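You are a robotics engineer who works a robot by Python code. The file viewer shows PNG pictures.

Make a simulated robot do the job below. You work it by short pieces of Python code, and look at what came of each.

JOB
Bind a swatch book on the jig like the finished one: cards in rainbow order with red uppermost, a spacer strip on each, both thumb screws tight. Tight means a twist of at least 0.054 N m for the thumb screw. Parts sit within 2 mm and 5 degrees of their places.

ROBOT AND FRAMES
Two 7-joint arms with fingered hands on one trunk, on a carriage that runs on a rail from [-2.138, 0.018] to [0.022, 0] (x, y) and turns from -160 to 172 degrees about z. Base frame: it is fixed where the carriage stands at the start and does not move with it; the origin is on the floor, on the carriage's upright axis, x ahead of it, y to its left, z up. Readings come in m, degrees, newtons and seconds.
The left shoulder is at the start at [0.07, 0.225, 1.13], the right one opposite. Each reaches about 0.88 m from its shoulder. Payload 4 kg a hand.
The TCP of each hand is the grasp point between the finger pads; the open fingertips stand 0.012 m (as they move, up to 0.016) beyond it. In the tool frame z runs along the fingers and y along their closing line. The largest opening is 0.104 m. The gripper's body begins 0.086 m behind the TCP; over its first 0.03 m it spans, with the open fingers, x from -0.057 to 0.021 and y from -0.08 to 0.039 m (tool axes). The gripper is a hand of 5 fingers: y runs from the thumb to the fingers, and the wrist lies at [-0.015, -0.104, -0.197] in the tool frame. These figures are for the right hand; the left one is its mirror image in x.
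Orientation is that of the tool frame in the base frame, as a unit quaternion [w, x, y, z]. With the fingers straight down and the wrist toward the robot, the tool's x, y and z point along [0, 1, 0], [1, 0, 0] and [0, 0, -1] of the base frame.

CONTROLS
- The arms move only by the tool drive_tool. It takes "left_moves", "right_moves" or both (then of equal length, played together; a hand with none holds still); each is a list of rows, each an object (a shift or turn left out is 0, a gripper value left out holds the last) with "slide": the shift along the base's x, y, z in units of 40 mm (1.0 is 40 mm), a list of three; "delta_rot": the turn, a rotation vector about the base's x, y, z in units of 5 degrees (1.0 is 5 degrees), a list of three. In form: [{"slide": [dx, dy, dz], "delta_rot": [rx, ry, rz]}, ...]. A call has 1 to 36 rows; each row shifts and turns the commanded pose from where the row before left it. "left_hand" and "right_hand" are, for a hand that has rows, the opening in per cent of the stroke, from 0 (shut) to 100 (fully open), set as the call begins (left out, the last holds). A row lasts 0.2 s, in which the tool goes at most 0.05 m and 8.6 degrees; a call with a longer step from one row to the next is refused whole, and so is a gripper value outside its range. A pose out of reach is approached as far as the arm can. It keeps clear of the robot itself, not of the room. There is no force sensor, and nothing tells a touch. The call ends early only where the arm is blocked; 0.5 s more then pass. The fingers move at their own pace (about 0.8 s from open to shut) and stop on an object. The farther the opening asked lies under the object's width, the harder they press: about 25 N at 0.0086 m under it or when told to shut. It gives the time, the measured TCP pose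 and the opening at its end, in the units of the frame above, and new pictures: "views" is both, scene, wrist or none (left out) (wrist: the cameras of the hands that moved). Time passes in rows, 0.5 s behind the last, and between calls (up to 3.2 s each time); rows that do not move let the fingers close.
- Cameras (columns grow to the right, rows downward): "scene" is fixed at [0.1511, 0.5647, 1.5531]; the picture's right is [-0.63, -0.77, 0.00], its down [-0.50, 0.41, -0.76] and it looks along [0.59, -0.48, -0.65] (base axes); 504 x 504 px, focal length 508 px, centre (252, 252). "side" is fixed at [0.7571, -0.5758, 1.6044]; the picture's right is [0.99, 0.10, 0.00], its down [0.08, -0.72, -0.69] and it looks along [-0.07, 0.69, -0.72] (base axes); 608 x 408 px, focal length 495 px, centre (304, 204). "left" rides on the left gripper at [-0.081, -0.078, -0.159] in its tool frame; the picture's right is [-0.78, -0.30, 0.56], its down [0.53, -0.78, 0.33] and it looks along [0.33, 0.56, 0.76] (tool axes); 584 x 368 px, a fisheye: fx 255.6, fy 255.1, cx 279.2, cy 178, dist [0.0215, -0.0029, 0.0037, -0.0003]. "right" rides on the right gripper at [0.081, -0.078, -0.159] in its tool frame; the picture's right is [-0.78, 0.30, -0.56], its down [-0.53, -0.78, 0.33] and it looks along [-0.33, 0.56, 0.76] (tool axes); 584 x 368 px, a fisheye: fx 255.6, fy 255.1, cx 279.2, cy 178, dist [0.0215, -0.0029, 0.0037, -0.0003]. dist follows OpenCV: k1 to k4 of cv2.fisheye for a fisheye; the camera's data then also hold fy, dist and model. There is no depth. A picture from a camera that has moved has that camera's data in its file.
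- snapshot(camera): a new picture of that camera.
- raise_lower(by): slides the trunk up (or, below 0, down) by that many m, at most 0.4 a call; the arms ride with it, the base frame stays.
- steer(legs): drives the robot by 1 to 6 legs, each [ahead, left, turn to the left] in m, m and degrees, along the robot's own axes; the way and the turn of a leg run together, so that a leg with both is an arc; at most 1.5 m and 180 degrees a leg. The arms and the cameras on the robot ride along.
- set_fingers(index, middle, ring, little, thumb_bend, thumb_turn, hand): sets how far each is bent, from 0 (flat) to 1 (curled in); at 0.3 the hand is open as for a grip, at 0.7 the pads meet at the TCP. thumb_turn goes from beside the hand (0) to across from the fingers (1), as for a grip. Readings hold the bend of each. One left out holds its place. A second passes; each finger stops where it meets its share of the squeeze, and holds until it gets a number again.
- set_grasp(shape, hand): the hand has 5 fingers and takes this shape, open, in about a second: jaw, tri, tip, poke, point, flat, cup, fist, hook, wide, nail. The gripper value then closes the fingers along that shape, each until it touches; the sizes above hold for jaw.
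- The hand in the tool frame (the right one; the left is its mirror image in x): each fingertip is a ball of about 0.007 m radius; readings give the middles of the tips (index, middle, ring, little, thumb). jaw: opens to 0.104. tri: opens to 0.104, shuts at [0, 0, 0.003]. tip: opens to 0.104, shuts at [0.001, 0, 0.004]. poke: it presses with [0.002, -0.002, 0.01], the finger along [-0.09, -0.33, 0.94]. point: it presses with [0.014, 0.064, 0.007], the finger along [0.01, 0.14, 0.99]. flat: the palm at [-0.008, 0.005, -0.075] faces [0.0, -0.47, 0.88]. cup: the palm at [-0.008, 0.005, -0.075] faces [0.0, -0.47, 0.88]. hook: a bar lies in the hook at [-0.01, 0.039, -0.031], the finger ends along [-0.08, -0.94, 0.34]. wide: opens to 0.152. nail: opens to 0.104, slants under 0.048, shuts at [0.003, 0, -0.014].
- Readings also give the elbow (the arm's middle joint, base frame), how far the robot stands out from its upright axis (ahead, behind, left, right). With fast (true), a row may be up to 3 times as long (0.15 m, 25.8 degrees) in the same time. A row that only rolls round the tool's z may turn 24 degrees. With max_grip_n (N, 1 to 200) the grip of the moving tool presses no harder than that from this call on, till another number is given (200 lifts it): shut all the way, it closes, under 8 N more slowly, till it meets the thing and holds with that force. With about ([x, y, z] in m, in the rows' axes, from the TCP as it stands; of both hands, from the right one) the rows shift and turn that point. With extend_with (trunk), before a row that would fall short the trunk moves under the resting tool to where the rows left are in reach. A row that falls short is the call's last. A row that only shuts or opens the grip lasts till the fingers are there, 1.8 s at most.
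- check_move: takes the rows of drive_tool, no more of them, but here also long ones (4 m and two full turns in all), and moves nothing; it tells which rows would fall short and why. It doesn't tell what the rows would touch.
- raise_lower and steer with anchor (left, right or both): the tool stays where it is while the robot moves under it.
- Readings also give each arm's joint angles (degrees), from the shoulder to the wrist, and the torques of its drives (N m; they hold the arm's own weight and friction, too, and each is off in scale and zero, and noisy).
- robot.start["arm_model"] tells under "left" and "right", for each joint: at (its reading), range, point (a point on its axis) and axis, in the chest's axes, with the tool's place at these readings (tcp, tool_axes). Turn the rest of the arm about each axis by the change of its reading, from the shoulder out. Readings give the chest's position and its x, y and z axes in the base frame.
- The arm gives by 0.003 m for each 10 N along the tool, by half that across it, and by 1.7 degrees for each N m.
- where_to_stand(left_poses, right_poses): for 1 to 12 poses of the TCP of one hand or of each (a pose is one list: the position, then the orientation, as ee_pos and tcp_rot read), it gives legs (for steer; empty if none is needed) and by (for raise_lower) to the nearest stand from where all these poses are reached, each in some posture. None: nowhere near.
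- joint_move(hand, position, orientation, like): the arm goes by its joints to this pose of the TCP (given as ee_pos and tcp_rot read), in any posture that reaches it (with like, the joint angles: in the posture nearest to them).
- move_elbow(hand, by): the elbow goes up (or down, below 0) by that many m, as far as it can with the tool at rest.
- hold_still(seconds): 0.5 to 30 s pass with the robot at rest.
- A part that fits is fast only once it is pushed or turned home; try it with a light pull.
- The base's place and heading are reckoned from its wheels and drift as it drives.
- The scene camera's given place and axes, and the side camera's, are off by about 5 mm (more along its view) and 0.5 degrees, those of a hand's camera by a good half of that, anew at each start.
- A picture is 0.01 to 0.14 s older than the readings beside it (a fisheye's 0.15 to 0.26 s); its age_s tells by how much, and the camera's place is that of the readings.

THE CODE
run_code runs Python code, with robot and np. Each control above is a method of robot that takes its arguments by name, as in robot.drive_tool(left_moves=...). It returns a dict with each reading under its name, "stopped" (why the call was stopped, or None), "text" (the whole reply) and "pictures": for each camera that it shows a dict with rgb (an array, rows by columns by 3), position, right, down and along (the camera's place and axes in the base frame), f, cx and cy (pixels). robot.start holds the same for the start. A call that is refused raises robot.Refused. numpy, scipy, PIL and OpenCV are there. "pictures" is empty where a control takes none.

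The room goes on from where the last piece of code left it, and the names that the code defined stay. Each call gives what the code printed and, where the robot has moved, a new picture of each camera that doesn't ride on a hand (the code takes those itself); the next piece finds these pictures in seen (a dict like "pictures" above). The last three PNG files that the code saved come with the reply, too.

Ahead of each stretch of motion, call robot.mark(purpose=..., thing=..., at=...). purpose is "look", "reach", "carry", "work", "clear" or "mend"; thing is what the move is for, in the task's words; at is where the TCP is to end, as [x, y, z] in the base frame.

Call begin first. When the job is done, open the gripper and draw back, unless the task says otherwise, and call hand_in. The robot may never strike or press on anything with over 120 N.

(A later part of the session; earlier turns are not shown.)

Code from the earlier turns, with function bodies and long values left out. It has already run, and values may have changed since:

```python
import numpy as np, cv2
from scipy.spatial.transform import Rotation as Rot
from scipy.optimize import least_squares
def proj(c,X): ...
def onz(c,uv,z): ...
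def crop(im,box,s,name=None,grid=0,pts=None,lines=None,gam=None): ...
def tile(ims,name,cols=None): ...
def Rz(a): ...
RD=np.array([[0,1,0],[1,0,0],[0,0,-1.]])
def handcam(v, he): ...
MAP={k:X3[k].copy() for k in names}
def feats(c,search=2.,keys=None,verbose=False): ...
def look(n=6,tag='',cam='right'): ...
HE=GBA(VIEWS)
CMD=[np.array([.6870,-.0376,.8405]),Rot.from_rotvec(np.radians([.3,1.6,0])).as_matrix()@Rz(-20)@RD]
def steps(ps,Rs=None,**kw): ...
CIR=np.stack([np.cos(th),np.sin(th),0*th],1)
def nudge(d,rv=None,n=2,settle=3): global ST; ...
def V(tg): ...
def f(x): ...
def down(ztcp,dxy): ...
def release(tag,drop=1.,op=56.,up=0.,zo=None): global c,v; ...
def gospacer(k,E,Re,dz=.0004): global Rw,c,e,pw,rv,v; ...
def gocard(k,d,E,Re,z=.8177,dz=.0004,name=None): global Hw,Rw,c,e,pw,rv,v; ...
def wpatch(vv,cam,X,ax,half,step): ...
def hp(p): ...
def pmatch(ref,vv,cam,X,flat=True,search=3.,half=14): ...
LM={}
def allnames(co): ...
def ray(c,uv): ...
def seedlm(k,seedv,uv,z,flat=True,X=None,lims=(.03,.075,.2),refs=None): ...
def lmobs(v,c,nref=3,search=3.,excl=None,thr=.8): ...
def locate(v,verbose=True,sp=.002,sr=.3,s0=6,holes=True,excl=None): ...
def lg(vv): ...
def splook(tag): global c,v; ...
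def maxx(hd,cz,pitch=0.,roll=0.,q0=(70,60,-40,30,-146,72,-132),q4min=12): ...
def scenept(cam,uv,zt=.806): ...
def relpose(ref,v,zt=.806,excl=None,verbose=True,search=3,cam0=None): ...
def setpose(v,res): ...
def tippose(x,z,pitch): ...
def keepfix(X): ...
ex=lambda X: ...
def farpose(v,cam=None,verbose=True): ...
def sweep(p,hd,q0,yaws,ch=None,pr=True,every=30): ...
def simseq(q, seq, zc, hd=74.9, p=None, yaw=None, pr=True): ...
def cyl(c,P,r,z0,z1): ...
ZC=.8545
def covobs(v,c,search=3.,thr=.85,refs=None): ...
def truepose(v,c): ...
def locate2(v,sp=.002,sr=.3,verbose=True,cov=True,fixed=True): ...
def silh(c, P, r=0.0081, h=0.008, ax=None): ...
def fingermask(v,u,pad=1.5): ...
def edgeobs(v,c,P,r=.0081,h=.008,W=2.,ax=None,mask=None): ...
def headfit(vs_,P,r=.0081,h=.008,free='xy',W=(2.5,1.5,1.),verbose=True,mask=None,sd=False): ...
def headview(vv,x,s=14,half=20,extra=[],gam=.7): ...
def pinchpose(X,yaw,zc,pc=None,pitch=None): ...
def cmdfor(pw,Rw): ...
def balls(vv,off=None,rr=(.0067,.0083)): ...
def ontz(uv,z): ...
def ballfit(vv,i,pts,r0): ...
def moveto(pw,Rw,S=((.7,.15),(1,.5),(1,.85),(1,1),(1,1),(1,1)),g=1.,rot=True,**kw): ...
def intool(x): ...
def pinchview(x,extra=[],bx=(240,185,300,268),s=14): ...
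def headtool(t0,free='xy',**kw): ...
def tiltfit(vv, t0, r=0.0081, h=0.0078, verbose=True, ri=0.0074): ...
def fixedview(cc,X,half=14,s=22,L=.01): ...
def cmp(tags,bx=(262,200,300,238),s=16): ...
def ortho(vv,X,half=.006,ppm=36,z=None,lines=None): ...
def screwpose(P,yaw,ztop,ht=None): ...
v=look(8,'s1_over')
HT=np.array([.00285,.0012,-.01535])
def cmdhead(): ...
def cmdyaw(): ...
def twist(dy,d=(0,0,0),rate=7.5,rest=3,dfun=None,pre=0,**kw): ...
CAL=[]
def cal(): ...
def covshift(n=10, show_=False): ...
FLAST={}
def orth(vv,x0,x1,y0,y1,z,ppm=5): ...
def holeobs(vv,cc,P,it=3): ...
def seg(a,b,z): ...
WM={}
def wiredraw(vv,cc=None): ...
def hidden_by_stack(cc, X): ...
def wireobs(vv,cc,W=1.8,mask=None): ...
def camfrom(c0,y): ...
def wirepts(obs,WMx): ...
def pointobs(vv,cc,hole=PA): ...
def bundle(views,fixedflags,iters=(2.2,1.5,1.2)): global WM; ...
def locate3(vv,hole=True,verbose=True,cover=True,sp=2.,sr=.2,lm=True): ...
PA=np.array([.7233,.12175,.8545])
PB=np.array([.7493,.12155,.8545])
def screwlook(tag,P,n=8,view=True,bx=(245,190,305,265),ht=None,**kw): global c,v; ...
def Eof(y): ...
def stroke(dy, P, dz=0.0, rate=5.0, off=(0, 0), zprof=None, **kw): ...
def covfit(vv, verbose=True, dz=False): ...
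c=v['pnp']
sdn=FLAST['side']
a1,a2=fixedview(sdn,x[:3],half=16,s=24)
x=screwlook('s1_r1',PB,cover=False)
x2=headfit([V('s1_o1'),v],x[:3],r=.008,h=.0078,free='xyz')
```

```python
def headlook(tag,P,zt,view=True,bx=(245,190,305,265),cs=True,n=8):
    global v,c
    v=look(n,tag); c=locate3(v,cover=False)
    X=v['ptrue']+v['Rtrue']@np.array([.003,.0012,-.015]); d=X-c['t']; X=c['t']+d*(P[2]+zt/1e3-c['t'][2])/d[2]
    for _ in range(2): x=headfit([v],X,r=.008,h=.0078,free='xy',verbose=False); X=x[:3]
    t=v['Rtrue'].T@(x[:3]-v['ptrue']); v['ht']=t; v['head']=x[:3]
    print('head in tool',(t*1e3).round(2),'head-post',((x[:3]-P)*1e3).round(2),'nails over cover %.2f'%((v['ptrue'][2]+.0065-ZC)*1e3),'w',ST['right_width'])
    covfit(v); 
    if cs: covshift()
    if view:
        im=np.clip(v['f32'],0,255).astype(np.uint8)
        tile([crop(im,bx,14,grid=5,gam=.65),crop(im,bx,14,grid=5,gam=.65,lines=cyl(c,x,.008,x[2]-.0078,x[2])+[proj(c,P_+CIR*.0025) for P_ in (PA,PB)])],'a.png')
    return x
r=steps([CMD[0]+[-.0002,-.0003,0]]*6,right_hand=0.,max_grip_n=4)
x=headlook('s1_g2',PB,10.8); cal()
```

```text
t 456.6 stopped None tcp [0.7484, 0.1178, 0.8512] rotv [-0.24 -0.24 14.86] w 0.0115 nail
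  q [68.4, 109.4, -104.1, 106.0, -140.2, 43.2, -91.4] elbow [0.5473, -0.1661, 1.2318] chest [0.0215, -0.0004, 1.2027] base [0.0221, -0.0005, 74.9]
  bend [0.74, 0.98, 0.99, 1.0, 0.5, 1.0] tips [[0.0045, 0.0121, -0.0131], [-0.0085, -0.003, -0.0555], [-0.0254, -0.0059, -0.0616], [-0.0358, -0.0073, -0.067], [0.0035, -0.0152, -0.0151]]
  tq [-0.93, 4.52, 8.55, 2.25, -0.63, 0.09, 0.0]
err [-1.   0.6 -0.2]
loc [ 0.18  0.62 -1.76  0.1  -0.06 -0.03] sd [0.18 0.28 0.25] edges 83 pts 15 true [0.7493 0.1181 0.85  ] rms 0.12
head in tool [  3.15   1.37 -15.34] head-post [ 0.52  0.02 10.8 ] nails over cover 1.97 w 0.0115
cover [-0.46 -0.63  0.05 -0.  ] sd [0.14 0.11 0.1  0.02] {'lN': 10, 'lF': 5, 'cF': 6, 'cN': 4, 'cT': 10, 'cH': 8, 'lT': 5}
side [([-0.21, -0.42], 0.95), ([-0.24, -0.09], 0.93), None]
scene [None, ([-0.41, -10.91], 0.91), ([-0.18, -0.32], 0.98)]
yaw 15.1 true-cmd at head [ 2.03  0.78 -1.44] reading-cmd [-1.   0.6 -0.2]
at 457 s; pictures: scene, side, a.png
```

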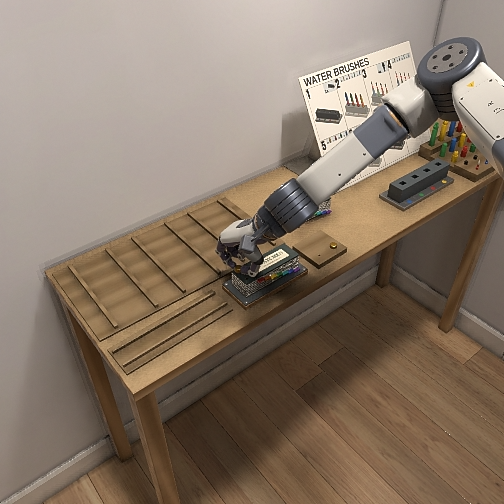

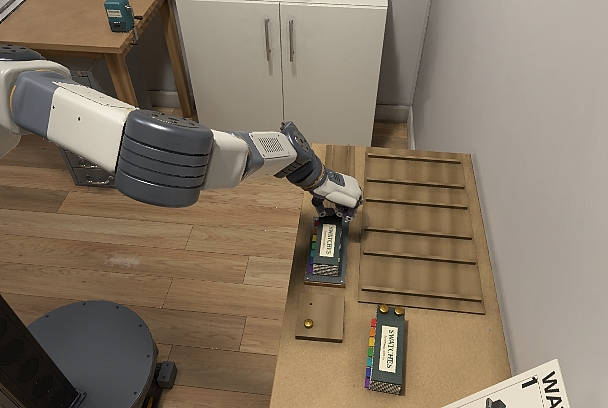

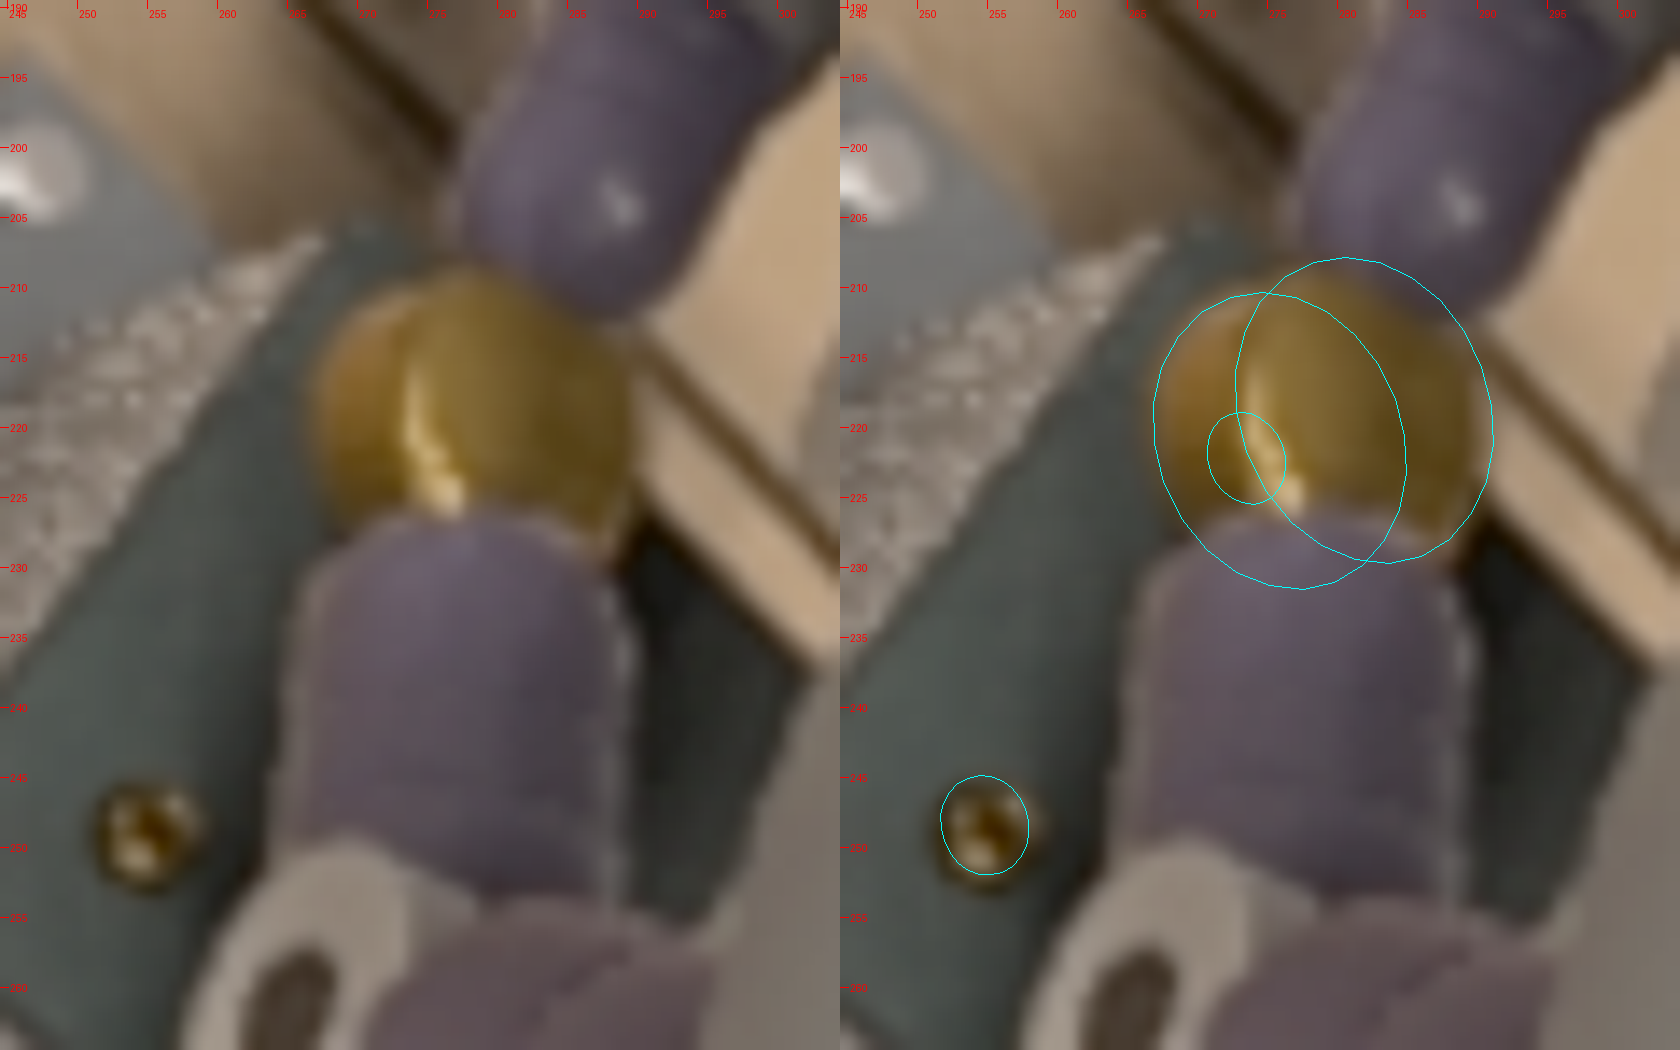

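```python
HT=np.array([.0031,.0011,-.01535])
r=stroke(-185,PB,dz=-.9,rate=7.,zprof=lambda s:min(1,.3+s*2))
x=headlook('s1_e2',PB,10.4); cal()
```

```text
t 462.9 stopped None tcp [0.7464, 0.1254, 0.8502] rotv [  -0.24   -0.24 -169.7 ] w 0.0116 nail
  q [63.2, 78.3, -90.6, 42.8, -57.6, 102.0, 24.4] elbow [0.5924, -0.0017, 1.1611] chest [0.0209, -0.0004, 1.2026] base [0.0221, -0.0005, 74.9]
  bend [0.74, 0.98, 0.99, 1.0, 0.5, 1.0] tips [[0.0045, 0.0121, -0.0131], [-0.0085, -0.003, -0.0555], [-0.0254, -0.0059, -0.0616], [-0.0358, -0.0073, -0.067], [0.0023, -0.015, -0.0153]]
  tq [7.13, 5.91, 5.76, 0.45, 0.1, 0.46, -0.13]
err [-0.8  1.  -0.3]
loc [ 2.4   0.16 -1.69 -0.04  0.01  0.03] sd [0.67 0.41 0.19] edges 112 pts 2 true [0.7501 0.1252 0.8494] rms 0.45
head in tool [  3.34   1.25 -15.48] head-post [ 0.2   0.24 10.4 ] nails over cover 1.40 w 0.0116
cover [ 0.76 -0.45  0.18 -0.  ] sd [0.22 0.08 0.16 0.02] {'lN': 18, 'lF': 18, 'cF': 29, 'cN': 24, 'lH': 5, 'cT': 10, 'lT': 5}
side [([0.1, -0.01], 0.97), ([0.01, 0.06], 0.98), None]
scene [None, ([0.03, 0.06], 0.99), ([0.03, 0.17], 0.99)]
yaw -169.9 true-cmd at head [ 0.9   1.2  -1.08] reading-cmd [-0.8  1.  -0.3]
at 463 s; pictures: scene, side, a.png
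```

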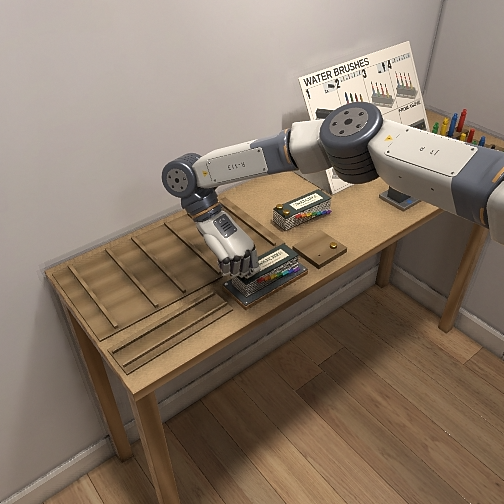

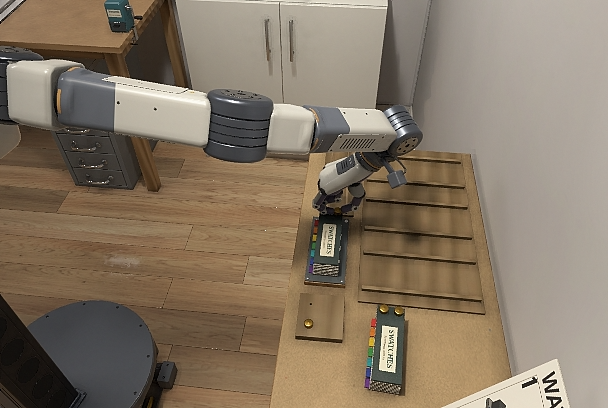

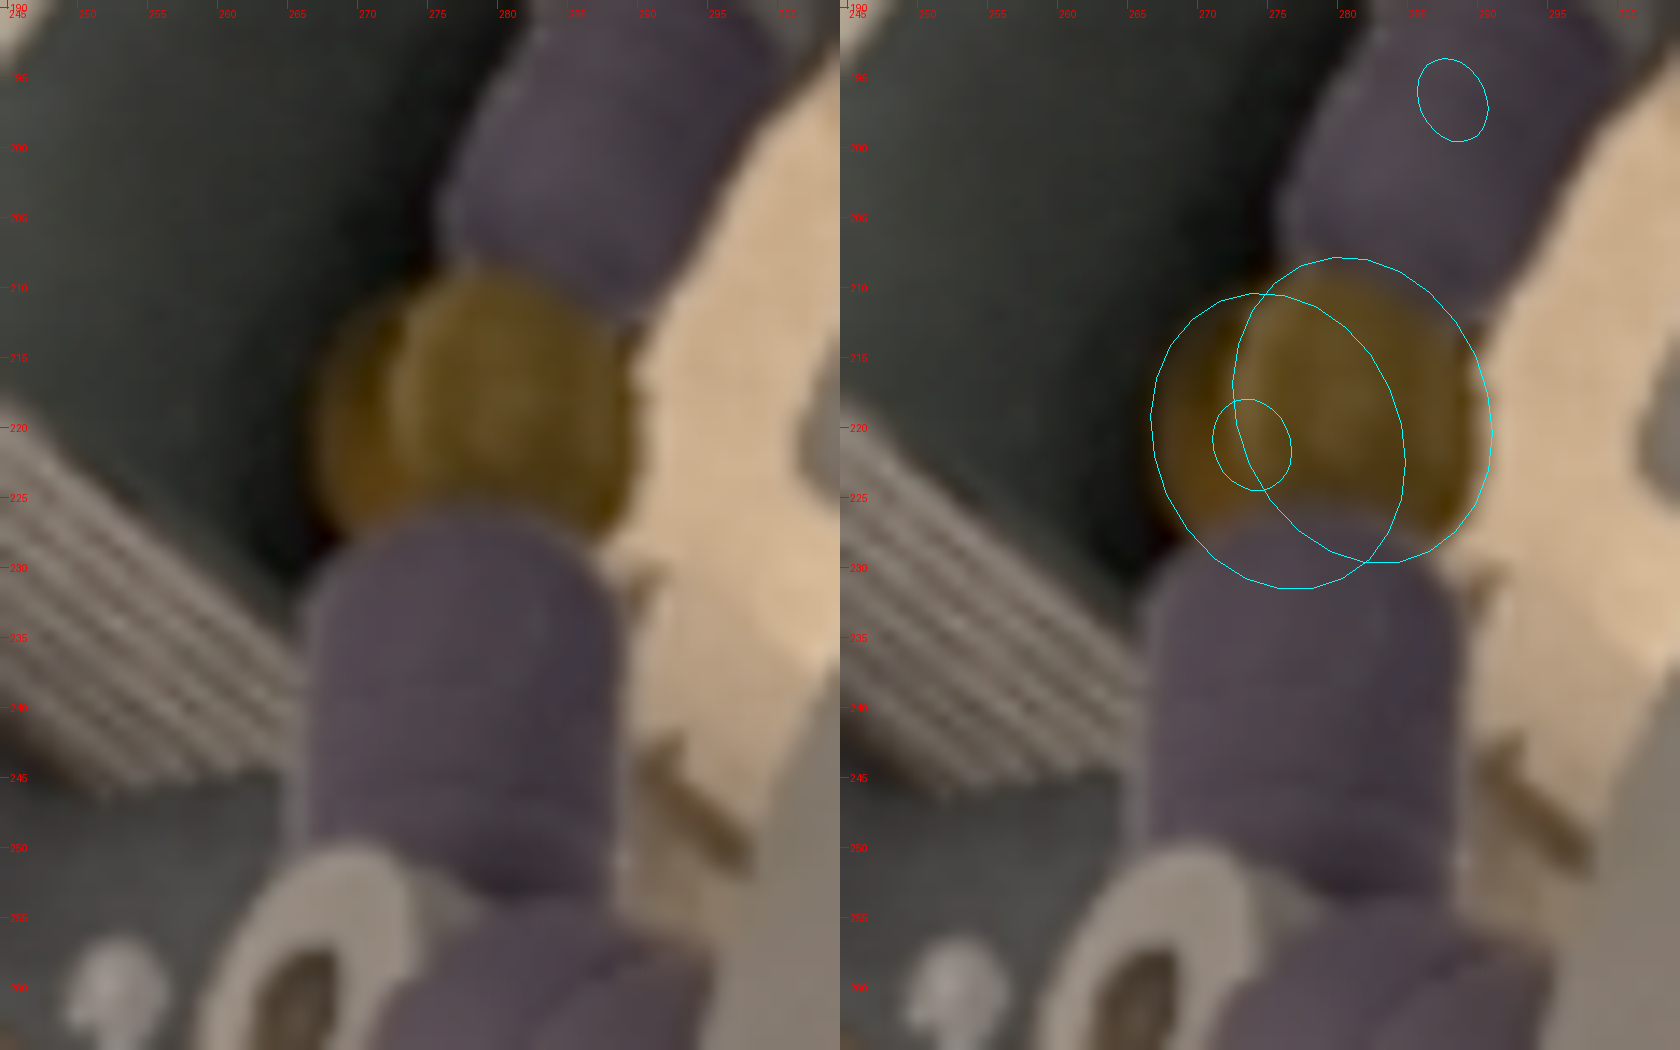

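```python
def relhead(vs_,P,verbose=True):
    # head's place relative to the cover, from views with the cover held as the only landmark
    out=[]
    for vv in vs_:
        w=dict(vv); y=vv['cov']; O=(PA+PB)/2; cc=dict(vv['pnp']); Rc=Rz(y[2]); cc['t']=Rc.T@(cc['t']-O-np.r_[y[:2],0]/1e3)+O; cc['R']=cc['R']@Rc; w['pnp']=cc; out.append(w)
    x=headfit(out,P+[0,0,.0098],r=.008,h=.0078,free='xyz',verbose=False,W=(3,2,1.2,1.)); return (x[:3]-P)*1e3
def cycle_back(k,P,zt,dy=185,off=(0,0),op=24.,dz=.3,lift=1.2):
    r=steps([CMD[0]]*4,right_hand=op); headlook('%s_o'%k,P,zt,view=False,cs=False); va=v
    r=stroke(dy,P,dz=1.,rate=8.3,off=off,zprof=lambda s:dz*s+lift*min(1,s*8,(1-s)*8))
    x=headlook('%s_r'%k,P,zt); cal()
    x2=headfit([va,v],x[:3],r=.008,h=.0078,free='xyz',verbose=False); print('HEAD',((x2[:3]-P)*1e3).round(2),'against cover',relhead([va,v],P).round(2)); return x2
print('before',relhead([V('s1_o1'),V('s1_r1')],PB).round(2))
x2=cycle_back('s1_2',PB,10.3)
```

```text
before [-0.25  0.51 11.22]
t 464.5 stopped None tcp [0.7461, 0.1248, 0.8497] rotv [  -0.24   -0.24 -169.7 ] w 0.0252 nail
  q [63.2, 78.2, -90.6, 42.8, -57.6, 102.0, 24.3] elbow [0.5955, -0.0023, 1.1599] chest [0.0213, -0.0004, 1.2026] base [0.0221, -0.0005, 74.9]
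  bend [0.71, 0.93, 0.95, 0.96, 0.5, 1.0] tips [[0.0019, 0.0196, -0.0129], [-0.0079, -0.0039, -0.0475], [-0.0255, -0.0067, -0.0551], [-0.0365, -0.0074, -0.0622], [0.0014, -0.0208, -0.0144]]
  tq [7.08, 6.15, 6.57, 0.5, 0.23, 0.72, -0.1]
err [-1.1  0.4 -0.8]
loc [-0.08  2.09 -1.99 -0.14 -0.03  0.06] sd [2.   0.49 0.19] edges 94 pts 0 true [0.7463 0.1257 0.8483] rms 0.44
head in tool [  4.26   1.89 -16.47] head-post [-4.03 -0.28 10.3 ] nails over cover 0.31 w 0.0252
cover [-1.65 -0.26  0.51  0.  ] sd [0.29 0.09 0.22 0.02] {'cF': 29, 'cN': 4, 'lH': 5, 'cT': 10, 'lT': 5}
t 470.0 stopped None tcp [0.7487, 0.1176, 0.8505] rotv [-0.16 -0.16 15.11] w 0.0252 nail
  q [65.5, 109.7, -101.5, 106.3, -139.6, 42.6, -91.2] elbow [0.5466, -0.1634, 1.2327] chest [0.0218, 0.0004, 1.1977] base [0.0221, -0.0005, 74.9]
  bend [0.71, 0.93, 0.95, 0.96, 0.5, 1.0] tips [[0.0019, 0.0196, -0.0129], [-0.0079, -0.0039, -0.0475], [-0.0255, -0.0067, -0.0551], [-0.0365, -0.0074, -0.0622], [0.0014, -0.0208, -0.0144]]
  tq [-1.13, 5.51, 9.43, 1.85, -0.79, 0.14, 0.01]
err [-1.  -0.  -0.3]
loc [ 0.54  1.07 -2.57  0.08  0.09  0.02] sd [0.18 0.27 0.24] edges 85 pts 16 true [0.7499 0.1178 0.8486] rms 0.10
head in tool [  3.28   0.63 -16.2 ] head-post [ 0.34 -0.37 10.3 ] nails over cover 0.60 w 0.0252
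cover [ 0.04  0.04 -0.11 -0.  ] sd [0.13 0.12 0.1  0.02] {'lN': 10, 'lF': 5, 'cF': 6, 'cN': 4, 'cT': 10, 'cH': 8, 'lT': 5}
side [([0.12, -0.1], 0.96), ([0.01, 0.01], 0.98), None]
scene [None, None, ([0.0, 0.04], 1.0)]
yaw 15.1 true-cmd at head [ 2.24  0.07 -2.2 ] reading-cmd [-1.  -0.  -0.3]
HEAD [ 0.32 -0.33 10.38] against cover [-1.24 -0.17 11.95]
at 470 s; pictures: scene, side, a.png
```

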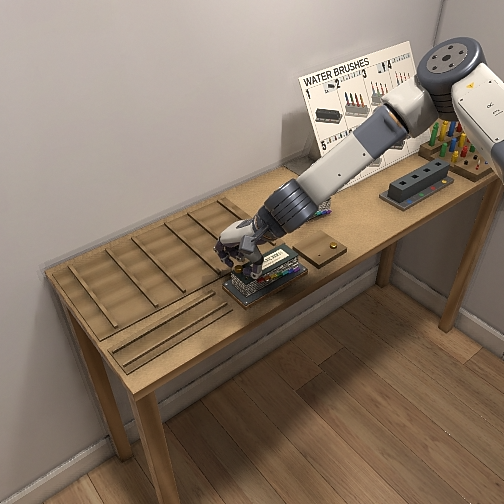

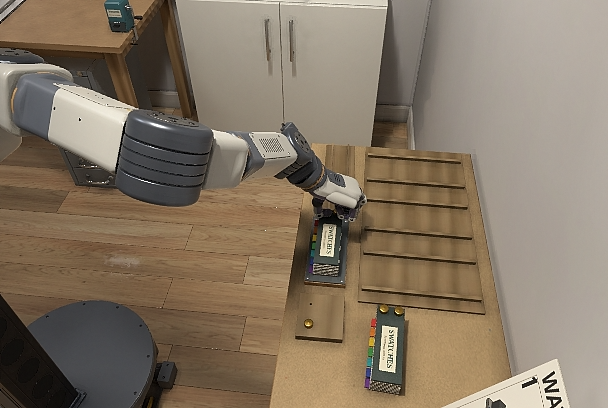

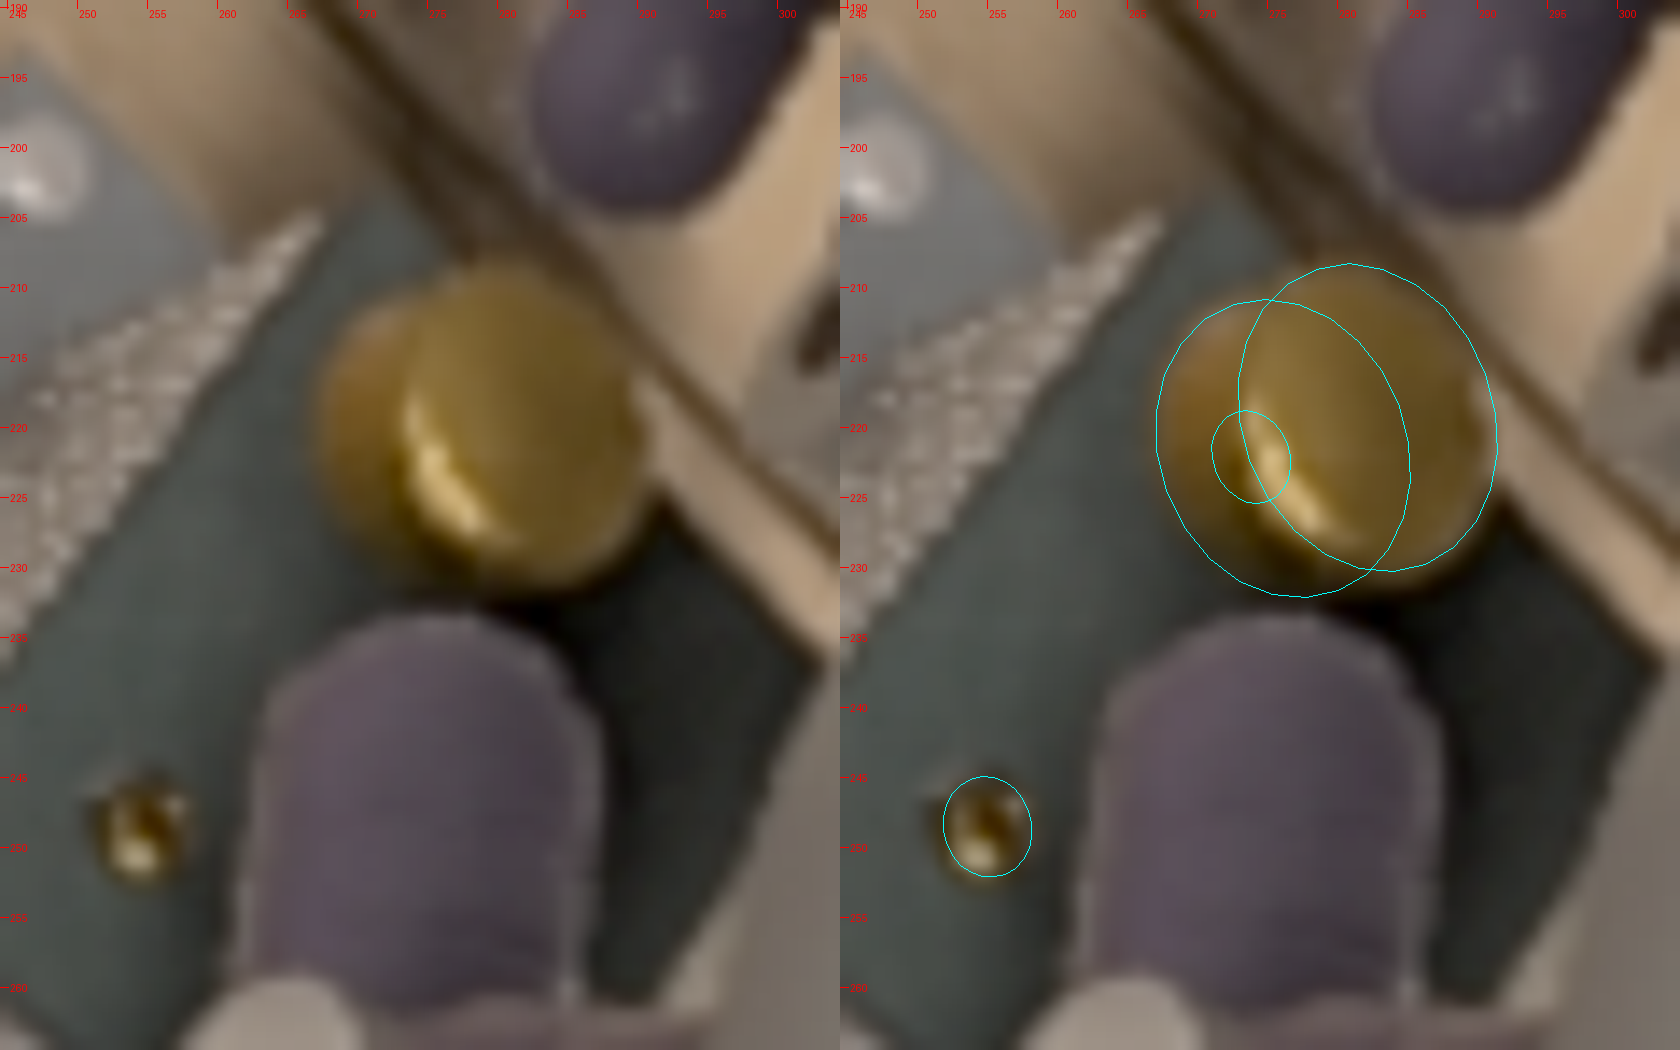

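```python
OC=(PA+PB)/2
def covT(X,y): return (X-OC)@Rz(y[2]).T+OC+np.r_[y[:2],0]/1e3
def locate4(vv,ref=None,dcmd=None,cov0=(0,0,0),csd=(1.,1.,.4),verbose=True,lm=True):
    # camera (6) and cover (3) together; ref: an earlier view at nearly the same pose gives the start and a prior
    c0=handcam(vv,HE); y=np.r_[np.zeros(6),cov0]; L={}; yp=None
    if ref is not None:
        cr=ref['pnp']; 
        if 'cmd' in ref and 'cmd' in vv:
            dR=vv['cmd'][1]@ref['cmd'][1].T; t=vv['cmd'][0]+(ref['ptrue']-ref['cmd'][0])+dR@(cr['t']-ref['ptrue']); R=cr['R']@dR.T
        else: t,R=cr['t'],cr['R']
        y[:3]=(t-c0['t'])*1e3; y[3:6]=np.degrees(Rot.from_matrix(R.T@c0['R']).as_rotvec()); yp=y[:6].copy()
    else: y[:3]=[1.5,.5,-1.2]
    if lm and abs(np.degrees(Rot.from_matrix(vv['Rt']@RD.T).as_rotvec())[2])<25:
        L=lmobs(vv,camfrom(c0,y),search=3.); L.pop('ts1',None)
    W0=dict(WM)
    for w in (3.,2.2,1.5,1.2):
        cc=camfrom(c0,y); WM.update({k:(covT(a[0],y[6:]),)+a[1:] for k,a in W0.items() if k[0] in 'cl'})
        try: ob=wireobs(vv,cc,w if w<3 else 2.8)
        finally: WM.update(W0)
        X=wirepts(ob,W0); isc=np.array([o[0][0] in 'cl' for o in ob]); u=np.array([o[3] for o in ob]); n=np.array([o[4] for o in ob]); ks=[o[0] for o in ob]; cnt=np.array([ks.count(k) for k in ks])
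        PO=[(MAP[k],d['uv'],.6) for k,d in feats(cc,w+.5).items()]+[(LM[k][0],u_,.3 if k[:2]=='fl' or k=='s2' else .2) for k,u_ in L.items()]
        def f(y):
            cc=camfrom(c0,y); XX=np.where(isc[:,None],covT(X,y[6:]),X)
            return np.concatenate([((proj(cc,XX)-u)*n).sum(1)/(.25*np.sqrt(np.maximum(cnt/2,1)))]+[(proj(cc,X_)-u_)/sg for X_,u_,sg in PO]+[y[:6]/([2.5]*3+[.2]*3),(y[6:]-cov0)/csd]+([] if yp is None else [(y[:6]-yp)/([1.2]*3+[.15]*3)]))
        o=least_squares(f,y,loss='soft_l1'); y=o.x
    cc=camfrom(c0,y); truepose(vv,cc); vv['cov']=np.r_[y[6:],0]; sdv=np.sqrt(np.diag(np.linalg.inv(o.jac.T@o.jac))); vv['res']={k:round(float(np.mean(((proj(cc,np.where(isc[:,None],covT(X,y[6:]),X))-u)*n).sum(1)[np.array(ks)==k])),2) for k in set(ks)}
    if verbose: print(vv['tag'],'true',vv['ptrue'].round(4),'sd',sdv[:3].round(2),'cover',y[6:].round(2),'edges',len(ob),'pts',len(PO))
    return cc
vE=V('s1_e2'); locate4(vE,ref=vE,cov0=(.05,0,0),csd=(.2,.2,.15)); print(vE['res'])
locate4(V('s1_2_o'),ref=vE,cov0=(.05,0,0),csd=(.2,.2,.15)); locate4(V('s1_2_r'),ref=V('s1_2_r'),cov0=(.05,0,0),csd=(.2,.2,.15)); print(V('s1_2_r')['res'])
locate4(V('s1_o1'),ref=V('s1_o1'),cov0=(0,-.8,0),csd=(.2,.3,.15)); locate4(V('s1_r1'),ref=V('s1_r1'),cov0=(0,-.8,0),csd=(.2,.3,.15))
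for a,b in (('s1_o1','s1_r1'),('s1_2_o','s1_2_r')):
    x2=headfit([V(a),V(b)],PB+[0,0,.0105],r=.008,h=.0078,free='xyz',verbose=False,W=(3,2,1.2,1)); print('HEAD',((x2[:3]-PB)*1e3).round(2),'against cover',relhead([V(a),V(b)],PB).round(2))
c=v['pnp']
```

```text
s1_e2 true [0.75   0.1254 0.8494] sd [0.33 0.31 0.16] cover [ 0.59 -0.3   0.15] edges 220 pts 2
{'lN': -0.03, 'r5E': -0.05, 'lH': -0.05, 'r4E': -1.18, 'r5L': 0.36, 'r3E': -0.43, 'r4R': -0.47, 'r5R': 0.58, 'cN': 0.34, 'r4L': -0.26, 'r6L': 0.39, 's1F': -0.28, 'cT': -0.18, 'lT': 0.02, 's1N': 0.2, 'r6R': 0.39, 'lF': 0.05, 'cF': 0.01, 'r3R': 0.24}
s1_2_o true [0.7503 0.1255 0.8485] sd [0.34 0.32 0.17] cover [ 0.57 -0.41  0.1 ] edges 212 pts 2
s1_2_r true [0.7498 0.1179 0.8487] sd [0.16 0.21 0.17] cover [ 0.02 -0.02 -0.07] edges 133 pts 16
{'r3L': 0.01, 'lN': -0.02, 'lF': 0.08, 'cF': -0.06, 'jF': -0.0, 'cN': 0.02, 's2N': -0.05, 's1N': -0.03, 'r4E': 0.3, 's1F': -0.03, 'cT': 0.02, 'cH': 0.09, 'r3E': 0.17, 's2F': -0.03, 'lT': 0.1, 'r4R': -0.05}
s1_o1 true [0.7488 0.1237 0.8493] sd [0.34 0.31 0.16] cover [ 0.38 -1.44  0.05] edges 207 pts 1
s1_r1 true [0.7493 0.1185 0.8492] sd [0.18 0.22 0.18] cover [-0.03 -1.01 -0.18] edges 127 pts 14
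HEAD [ 0.02 -0.76 10.76] against cover [-0.15  0.47 11.12]
HEAD [ 0.05 -0.42 10.48] against cover [-0.23 -0.22 10.94]
at 470 s; pictures: none, as the robot has not moved
```

```python
VV=[V(t) for t in ('s1_via','s1n_up','s1_t90','s1_u90b','s1_t45')]
X0=onz(VV[0]['pnp'],np.array([306.3,127.5]),.8505); X1=onz(VV[0]['pnp'],np.array([310.,114.]),.8505); print(X0,X1)
ims=[]
for vv in VV:
    u=proj(vv['pnp'],(X0+X1)/2).round().astype(int); ims.append(crop(np.clip(vv['f32'],0,255).astype(np.uint8),(u[0]-25,max(u[1]-25,0),u[0]+35,u[1]+25),10,grid=5,gam=.75))
tile(ims,'a.png',cols=3)
```

```text
[ 0.84477368 -0.09120033  0.8505    ] [ 0.86851669 -0.09234351  0.8505    ]
at 470 s; pictures: a.png
```

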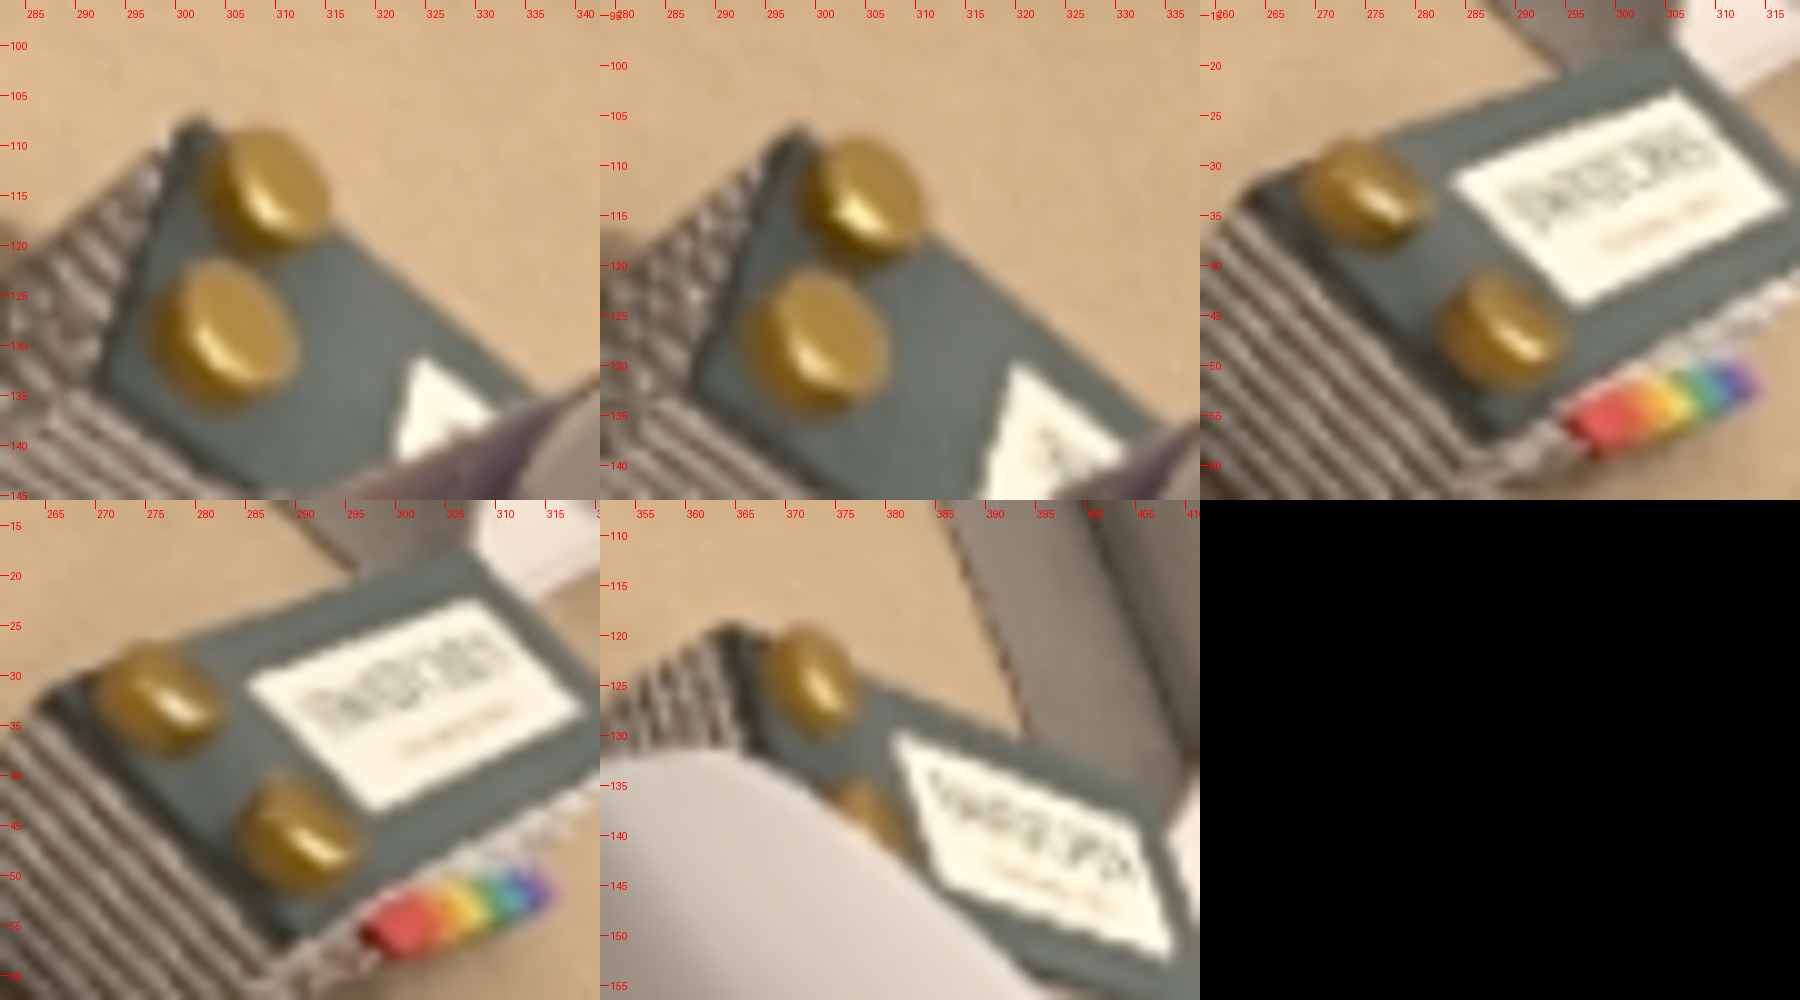

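```python
LC={'fh':np.array([.7491,.0921,ZC]),'nh':np.array([.7228,.0921,ZC]),'ft':np.array([.7487,.0100,ZC]),'nt':np.array([.7223,.0100,ZC])}
ob=[(V('s1_t90'),'fh',(283.0,31.6)),(V('s1_t90'),'nh',(296.4,44.7)),(V('s1_t90'),'ft',(305.8,22.0)),(V('s1_t90'),'nt',(317.4,33.8)),(V('s1_via'),'fh',(324.3,130.6)),(V('s1n_up'),'fh',(319.3,129.6))]
TB=lambda X,y:(X-OC)@Rz(y[3]).T+y[:3]/1e3
o=least_squares(lambda y:np.concatenate([proj(vv['pnp'],TB(LC[k],y))-u for vv,k,u in ob]),[860,-95,846,0]); yb=o.x; print(yb.round(1),o.fun.round(2))
for P_ in (PA,PB):
    X=TB(P_,yb)
    for vv in VV[:4]:
        w=dict(vv); w['tips']=vv['tips']+[0,0,1]
        x=headfit([w],X+[0,0,.008],r=.008,h=.0078,free='xy',verbose=False,W=(2,1.5,1)); d=x[:3]-vv['pnp']['t']; s=-((x[:2]-X[:2])@d[:2])/(d[:2]@d[:2]); Y=x[:3]+s*d
        print(vv['tag'],'top over cover %.2f'%((Y[2]-X[2])*1e3),'across %.2f'%(np.linalg.norm(Y[:2]-X[:2])*1e3))
```

```text
[857.3 -92.3 842.1  -3. ] [ 0.49 -0.14  0.07 -0.41  0.05  0.63 -0.54 -0.13 -0.51  0.12  0.33 -0.15]
s1_via top over cover 9.20 across 0.16
s1n_up top over cover 9.02 across 0.09
s1_t90 top over cover 8.80 across 1.03
s1_u90b top over cover 8.91 across 0.37
s1_via top over cover 8.29 across 0.83
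s1n_up top over cover 8.25 across 1.19
s1_t90 top over cover 8.88 across 0.24
s1_u90b top over cover 8.64 across 0.42
at 470 s; pictures: none, as the robot has not moved
```

```python
RV={'end':V('s1_2_o'),'start':V('s1_2_r')}; RV['start']['cmd']=(CMD[0].copy(),CMD[1].copy())
def fixcov():
    o=covshift_q(); xs=[a[0] for cam in o for a in o[cam] if a and abs(a[0][1])<5 and a[1]>.9]
    return np.r_[np.median(xs,0),0] if xs else None
def covshift_q():
    import io,contextlib
    with contextlib.redirect_stdout(io.StringIO()): return covshift(n=6)
def headlook(tag,P,zt,ref,view=True,bx=(245,190,305,265),n=8,cs=True):
    global v,c
    v=look(n,tag); v['cmd']=(CMD[0].copy(),CMD[1].copy()); fc=fixcov() if cs else None
    c=locate4(v,ref=RV[ref],cov0=np.zeros(3) if fc is None else fc,csd=(1,1,.4) if fc is None else (.35,.35,.25),verbose=False)
    X=v['ptrue']+v['Rtrue']@np.array([.003,.0012,-.015]); d=X-c['t']; X=c['t']+d*(P[2]+zt/1e3-c['t'][2])/d[2]
    for _ in range(2): x=headfit([v],X,r=.008,h=.0078,free='xy',verbose=False); X=x[:3]
    t=v['Rtrue'].T@(x[:3]-v['ptrue']); v['ht']=t; v['head']=x[:3]; v['nail']=(v['ptrue'][2]+.0065-ZC)*1e3; RV[ref]=v
    E=(v['ptrue']+v['Rtrue']@HT-cmdhead())*1e3; CAL.append((tag,cmdyaw(),E))
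    print(' ',tag,'| in tool',(t*1e3).round(1),'head-post',((x[:3]-P)*1e3).round(2),'nails %.2f'%v['nail'],'w',ST['right_width'],'cover',v['cov'][:3].round(2),'fixed',None if fc is None else fc[:2].round(2),'E',E.round(1))
    if view:
        im=np.clip(v['f32'],0,255).astype(np.uint8)
        tile([crop(im,bx,14,grid=5,gam=.65),crop(im,bx,14,grid=5,gam=.65,lines=cyl(c,x,.008,x[2]-.0078,x[2])+[proj(c,P_+CIR*.0025) for P_ in (PA,PB)])],'a.png')
    return x
import io,contextlib
def quiet(f,*a,**k):
    with contextlib.redirect_stdout(io.StringIO()): r=f(*a,**k)
    assert not r['stopped'],r['text'][:300]
    return r
HIST=[]
def cycle(k,P,zt,dy=185,gripn=4,nail=1.3,op=24.,rate=8.3,back=True):
    dz=float(np.clip(nail-RV['start']['nail'],-1,1))
    quiet(steps,[CMD[0]+[0,0,dz/1e3]]*5,right_hand=0.,max_grip_n=gripn)
    quiet(stroke,-dy,P,dz=0.,rate=rate); headlook(k+'_e',P,zt-.3,'end',view=False); ve=v
    assert np.linalg.norm(v['head'][:2]-P[:2])<.0022
    if not back: return
    quiet(steps,[CMD[0]]*3,right_hand=op); headlook(k+'_o',P,zt-.3,'end',view=False); va=v
    quiet(stroke,dy,P,dz=1.,rate=8.3,zprof=lambda s:1.0*min(1,s*8,(1-s)*8))
    x=headlook(k+'_r',P,zt-.3,'start',view=False)
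    x2=headfit([va,v],x[:3],r=.008,h=.0078,free='xyz',verbose=False,W=(3,2,1.2,1)); rh=relhead([va,v],P); HIST.append((k,(x2[2]-P[2])*1e3,rh[2]))
    print('HEAD',((x2[:3]-P)*1e3).round(2),'against cover',rh.round(2),'t',ST['clock']); return (x2[2]-P[2])*1e3
RV['start']['nail']=.7
zt=10.5
for k in ('s1_3','s1_4'): zt=cycle(k,PB,zt)
cmp(['s1_e2','s1_3_e','s1_4_e'],bx=(258,192,300,266),s=14)
```

```text
s1_3_e | in tool [  3.8   0.7 -15.5] head-post [ 1.11 -0.69 10.2 ] nails 1.22 w 0.0103 cover [ 0.77 -0.76  0.12] fixed [ 0.02 -0.15] E [ 1.2  0.6 -2.2]
  s1_3_o | in tool [  3.9   1.4 -15.2] head-post [ 0.25 -0.81 10.2 ] nails 1.46 w 0.0244 cover [ 0.68 -0.78  0.14] fixed [ 0.01 -0.17] E [ 1.   0.7 -1.9]
  s1_3_r | in tool [  2.8   1.2 -14.3] head-post [ 0.22 -0.5  10.2 ] nails 2.38 w 0.0244 cover [ 0.09 -0.4  -0.13] fixed [ 0.01 -0.12] E [ 1.4  0.3 -1. ]
HEAD [ 0.17 -0.65  9.99] against cover [-0.22 -0.08 10.46] t 484.3
  s1_4_e | in tool [  2.8   1.  -15.6] head-post [0.46 0.04 9.69] nails 0.63 w 0.0093 cover [ 0.79 -0.33  0.2 ] fixed [0.07 0.1 ] E [ 1.   0.4 -1.8]
  s1_4_o | in tool [  3.3   1.6 -15.7] head-post [ 0.04 -0.4   9.69] nails 0.48 w 0.0253 cover [ 0.78 -0.38  0.11] fixed [0.05 0.  ] E [ 1.1  0.5 -1.9]
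  s1_4_r | in tool [  2.9   0.8 -15.8] head-post [ 0.1  -0.19  9.69] nails 0.40 w 0.0252 cover [ 0.04  0.12 -0.13] fixed [0.07 0.03] E [ 1.8  0.6 -2. ]
HEAD [ 0.03 -0.31  9.63] against cover [-0.39 -0.18 10.2 ] t 498.9
at 499 s; pictures: scene, side, a.png
```

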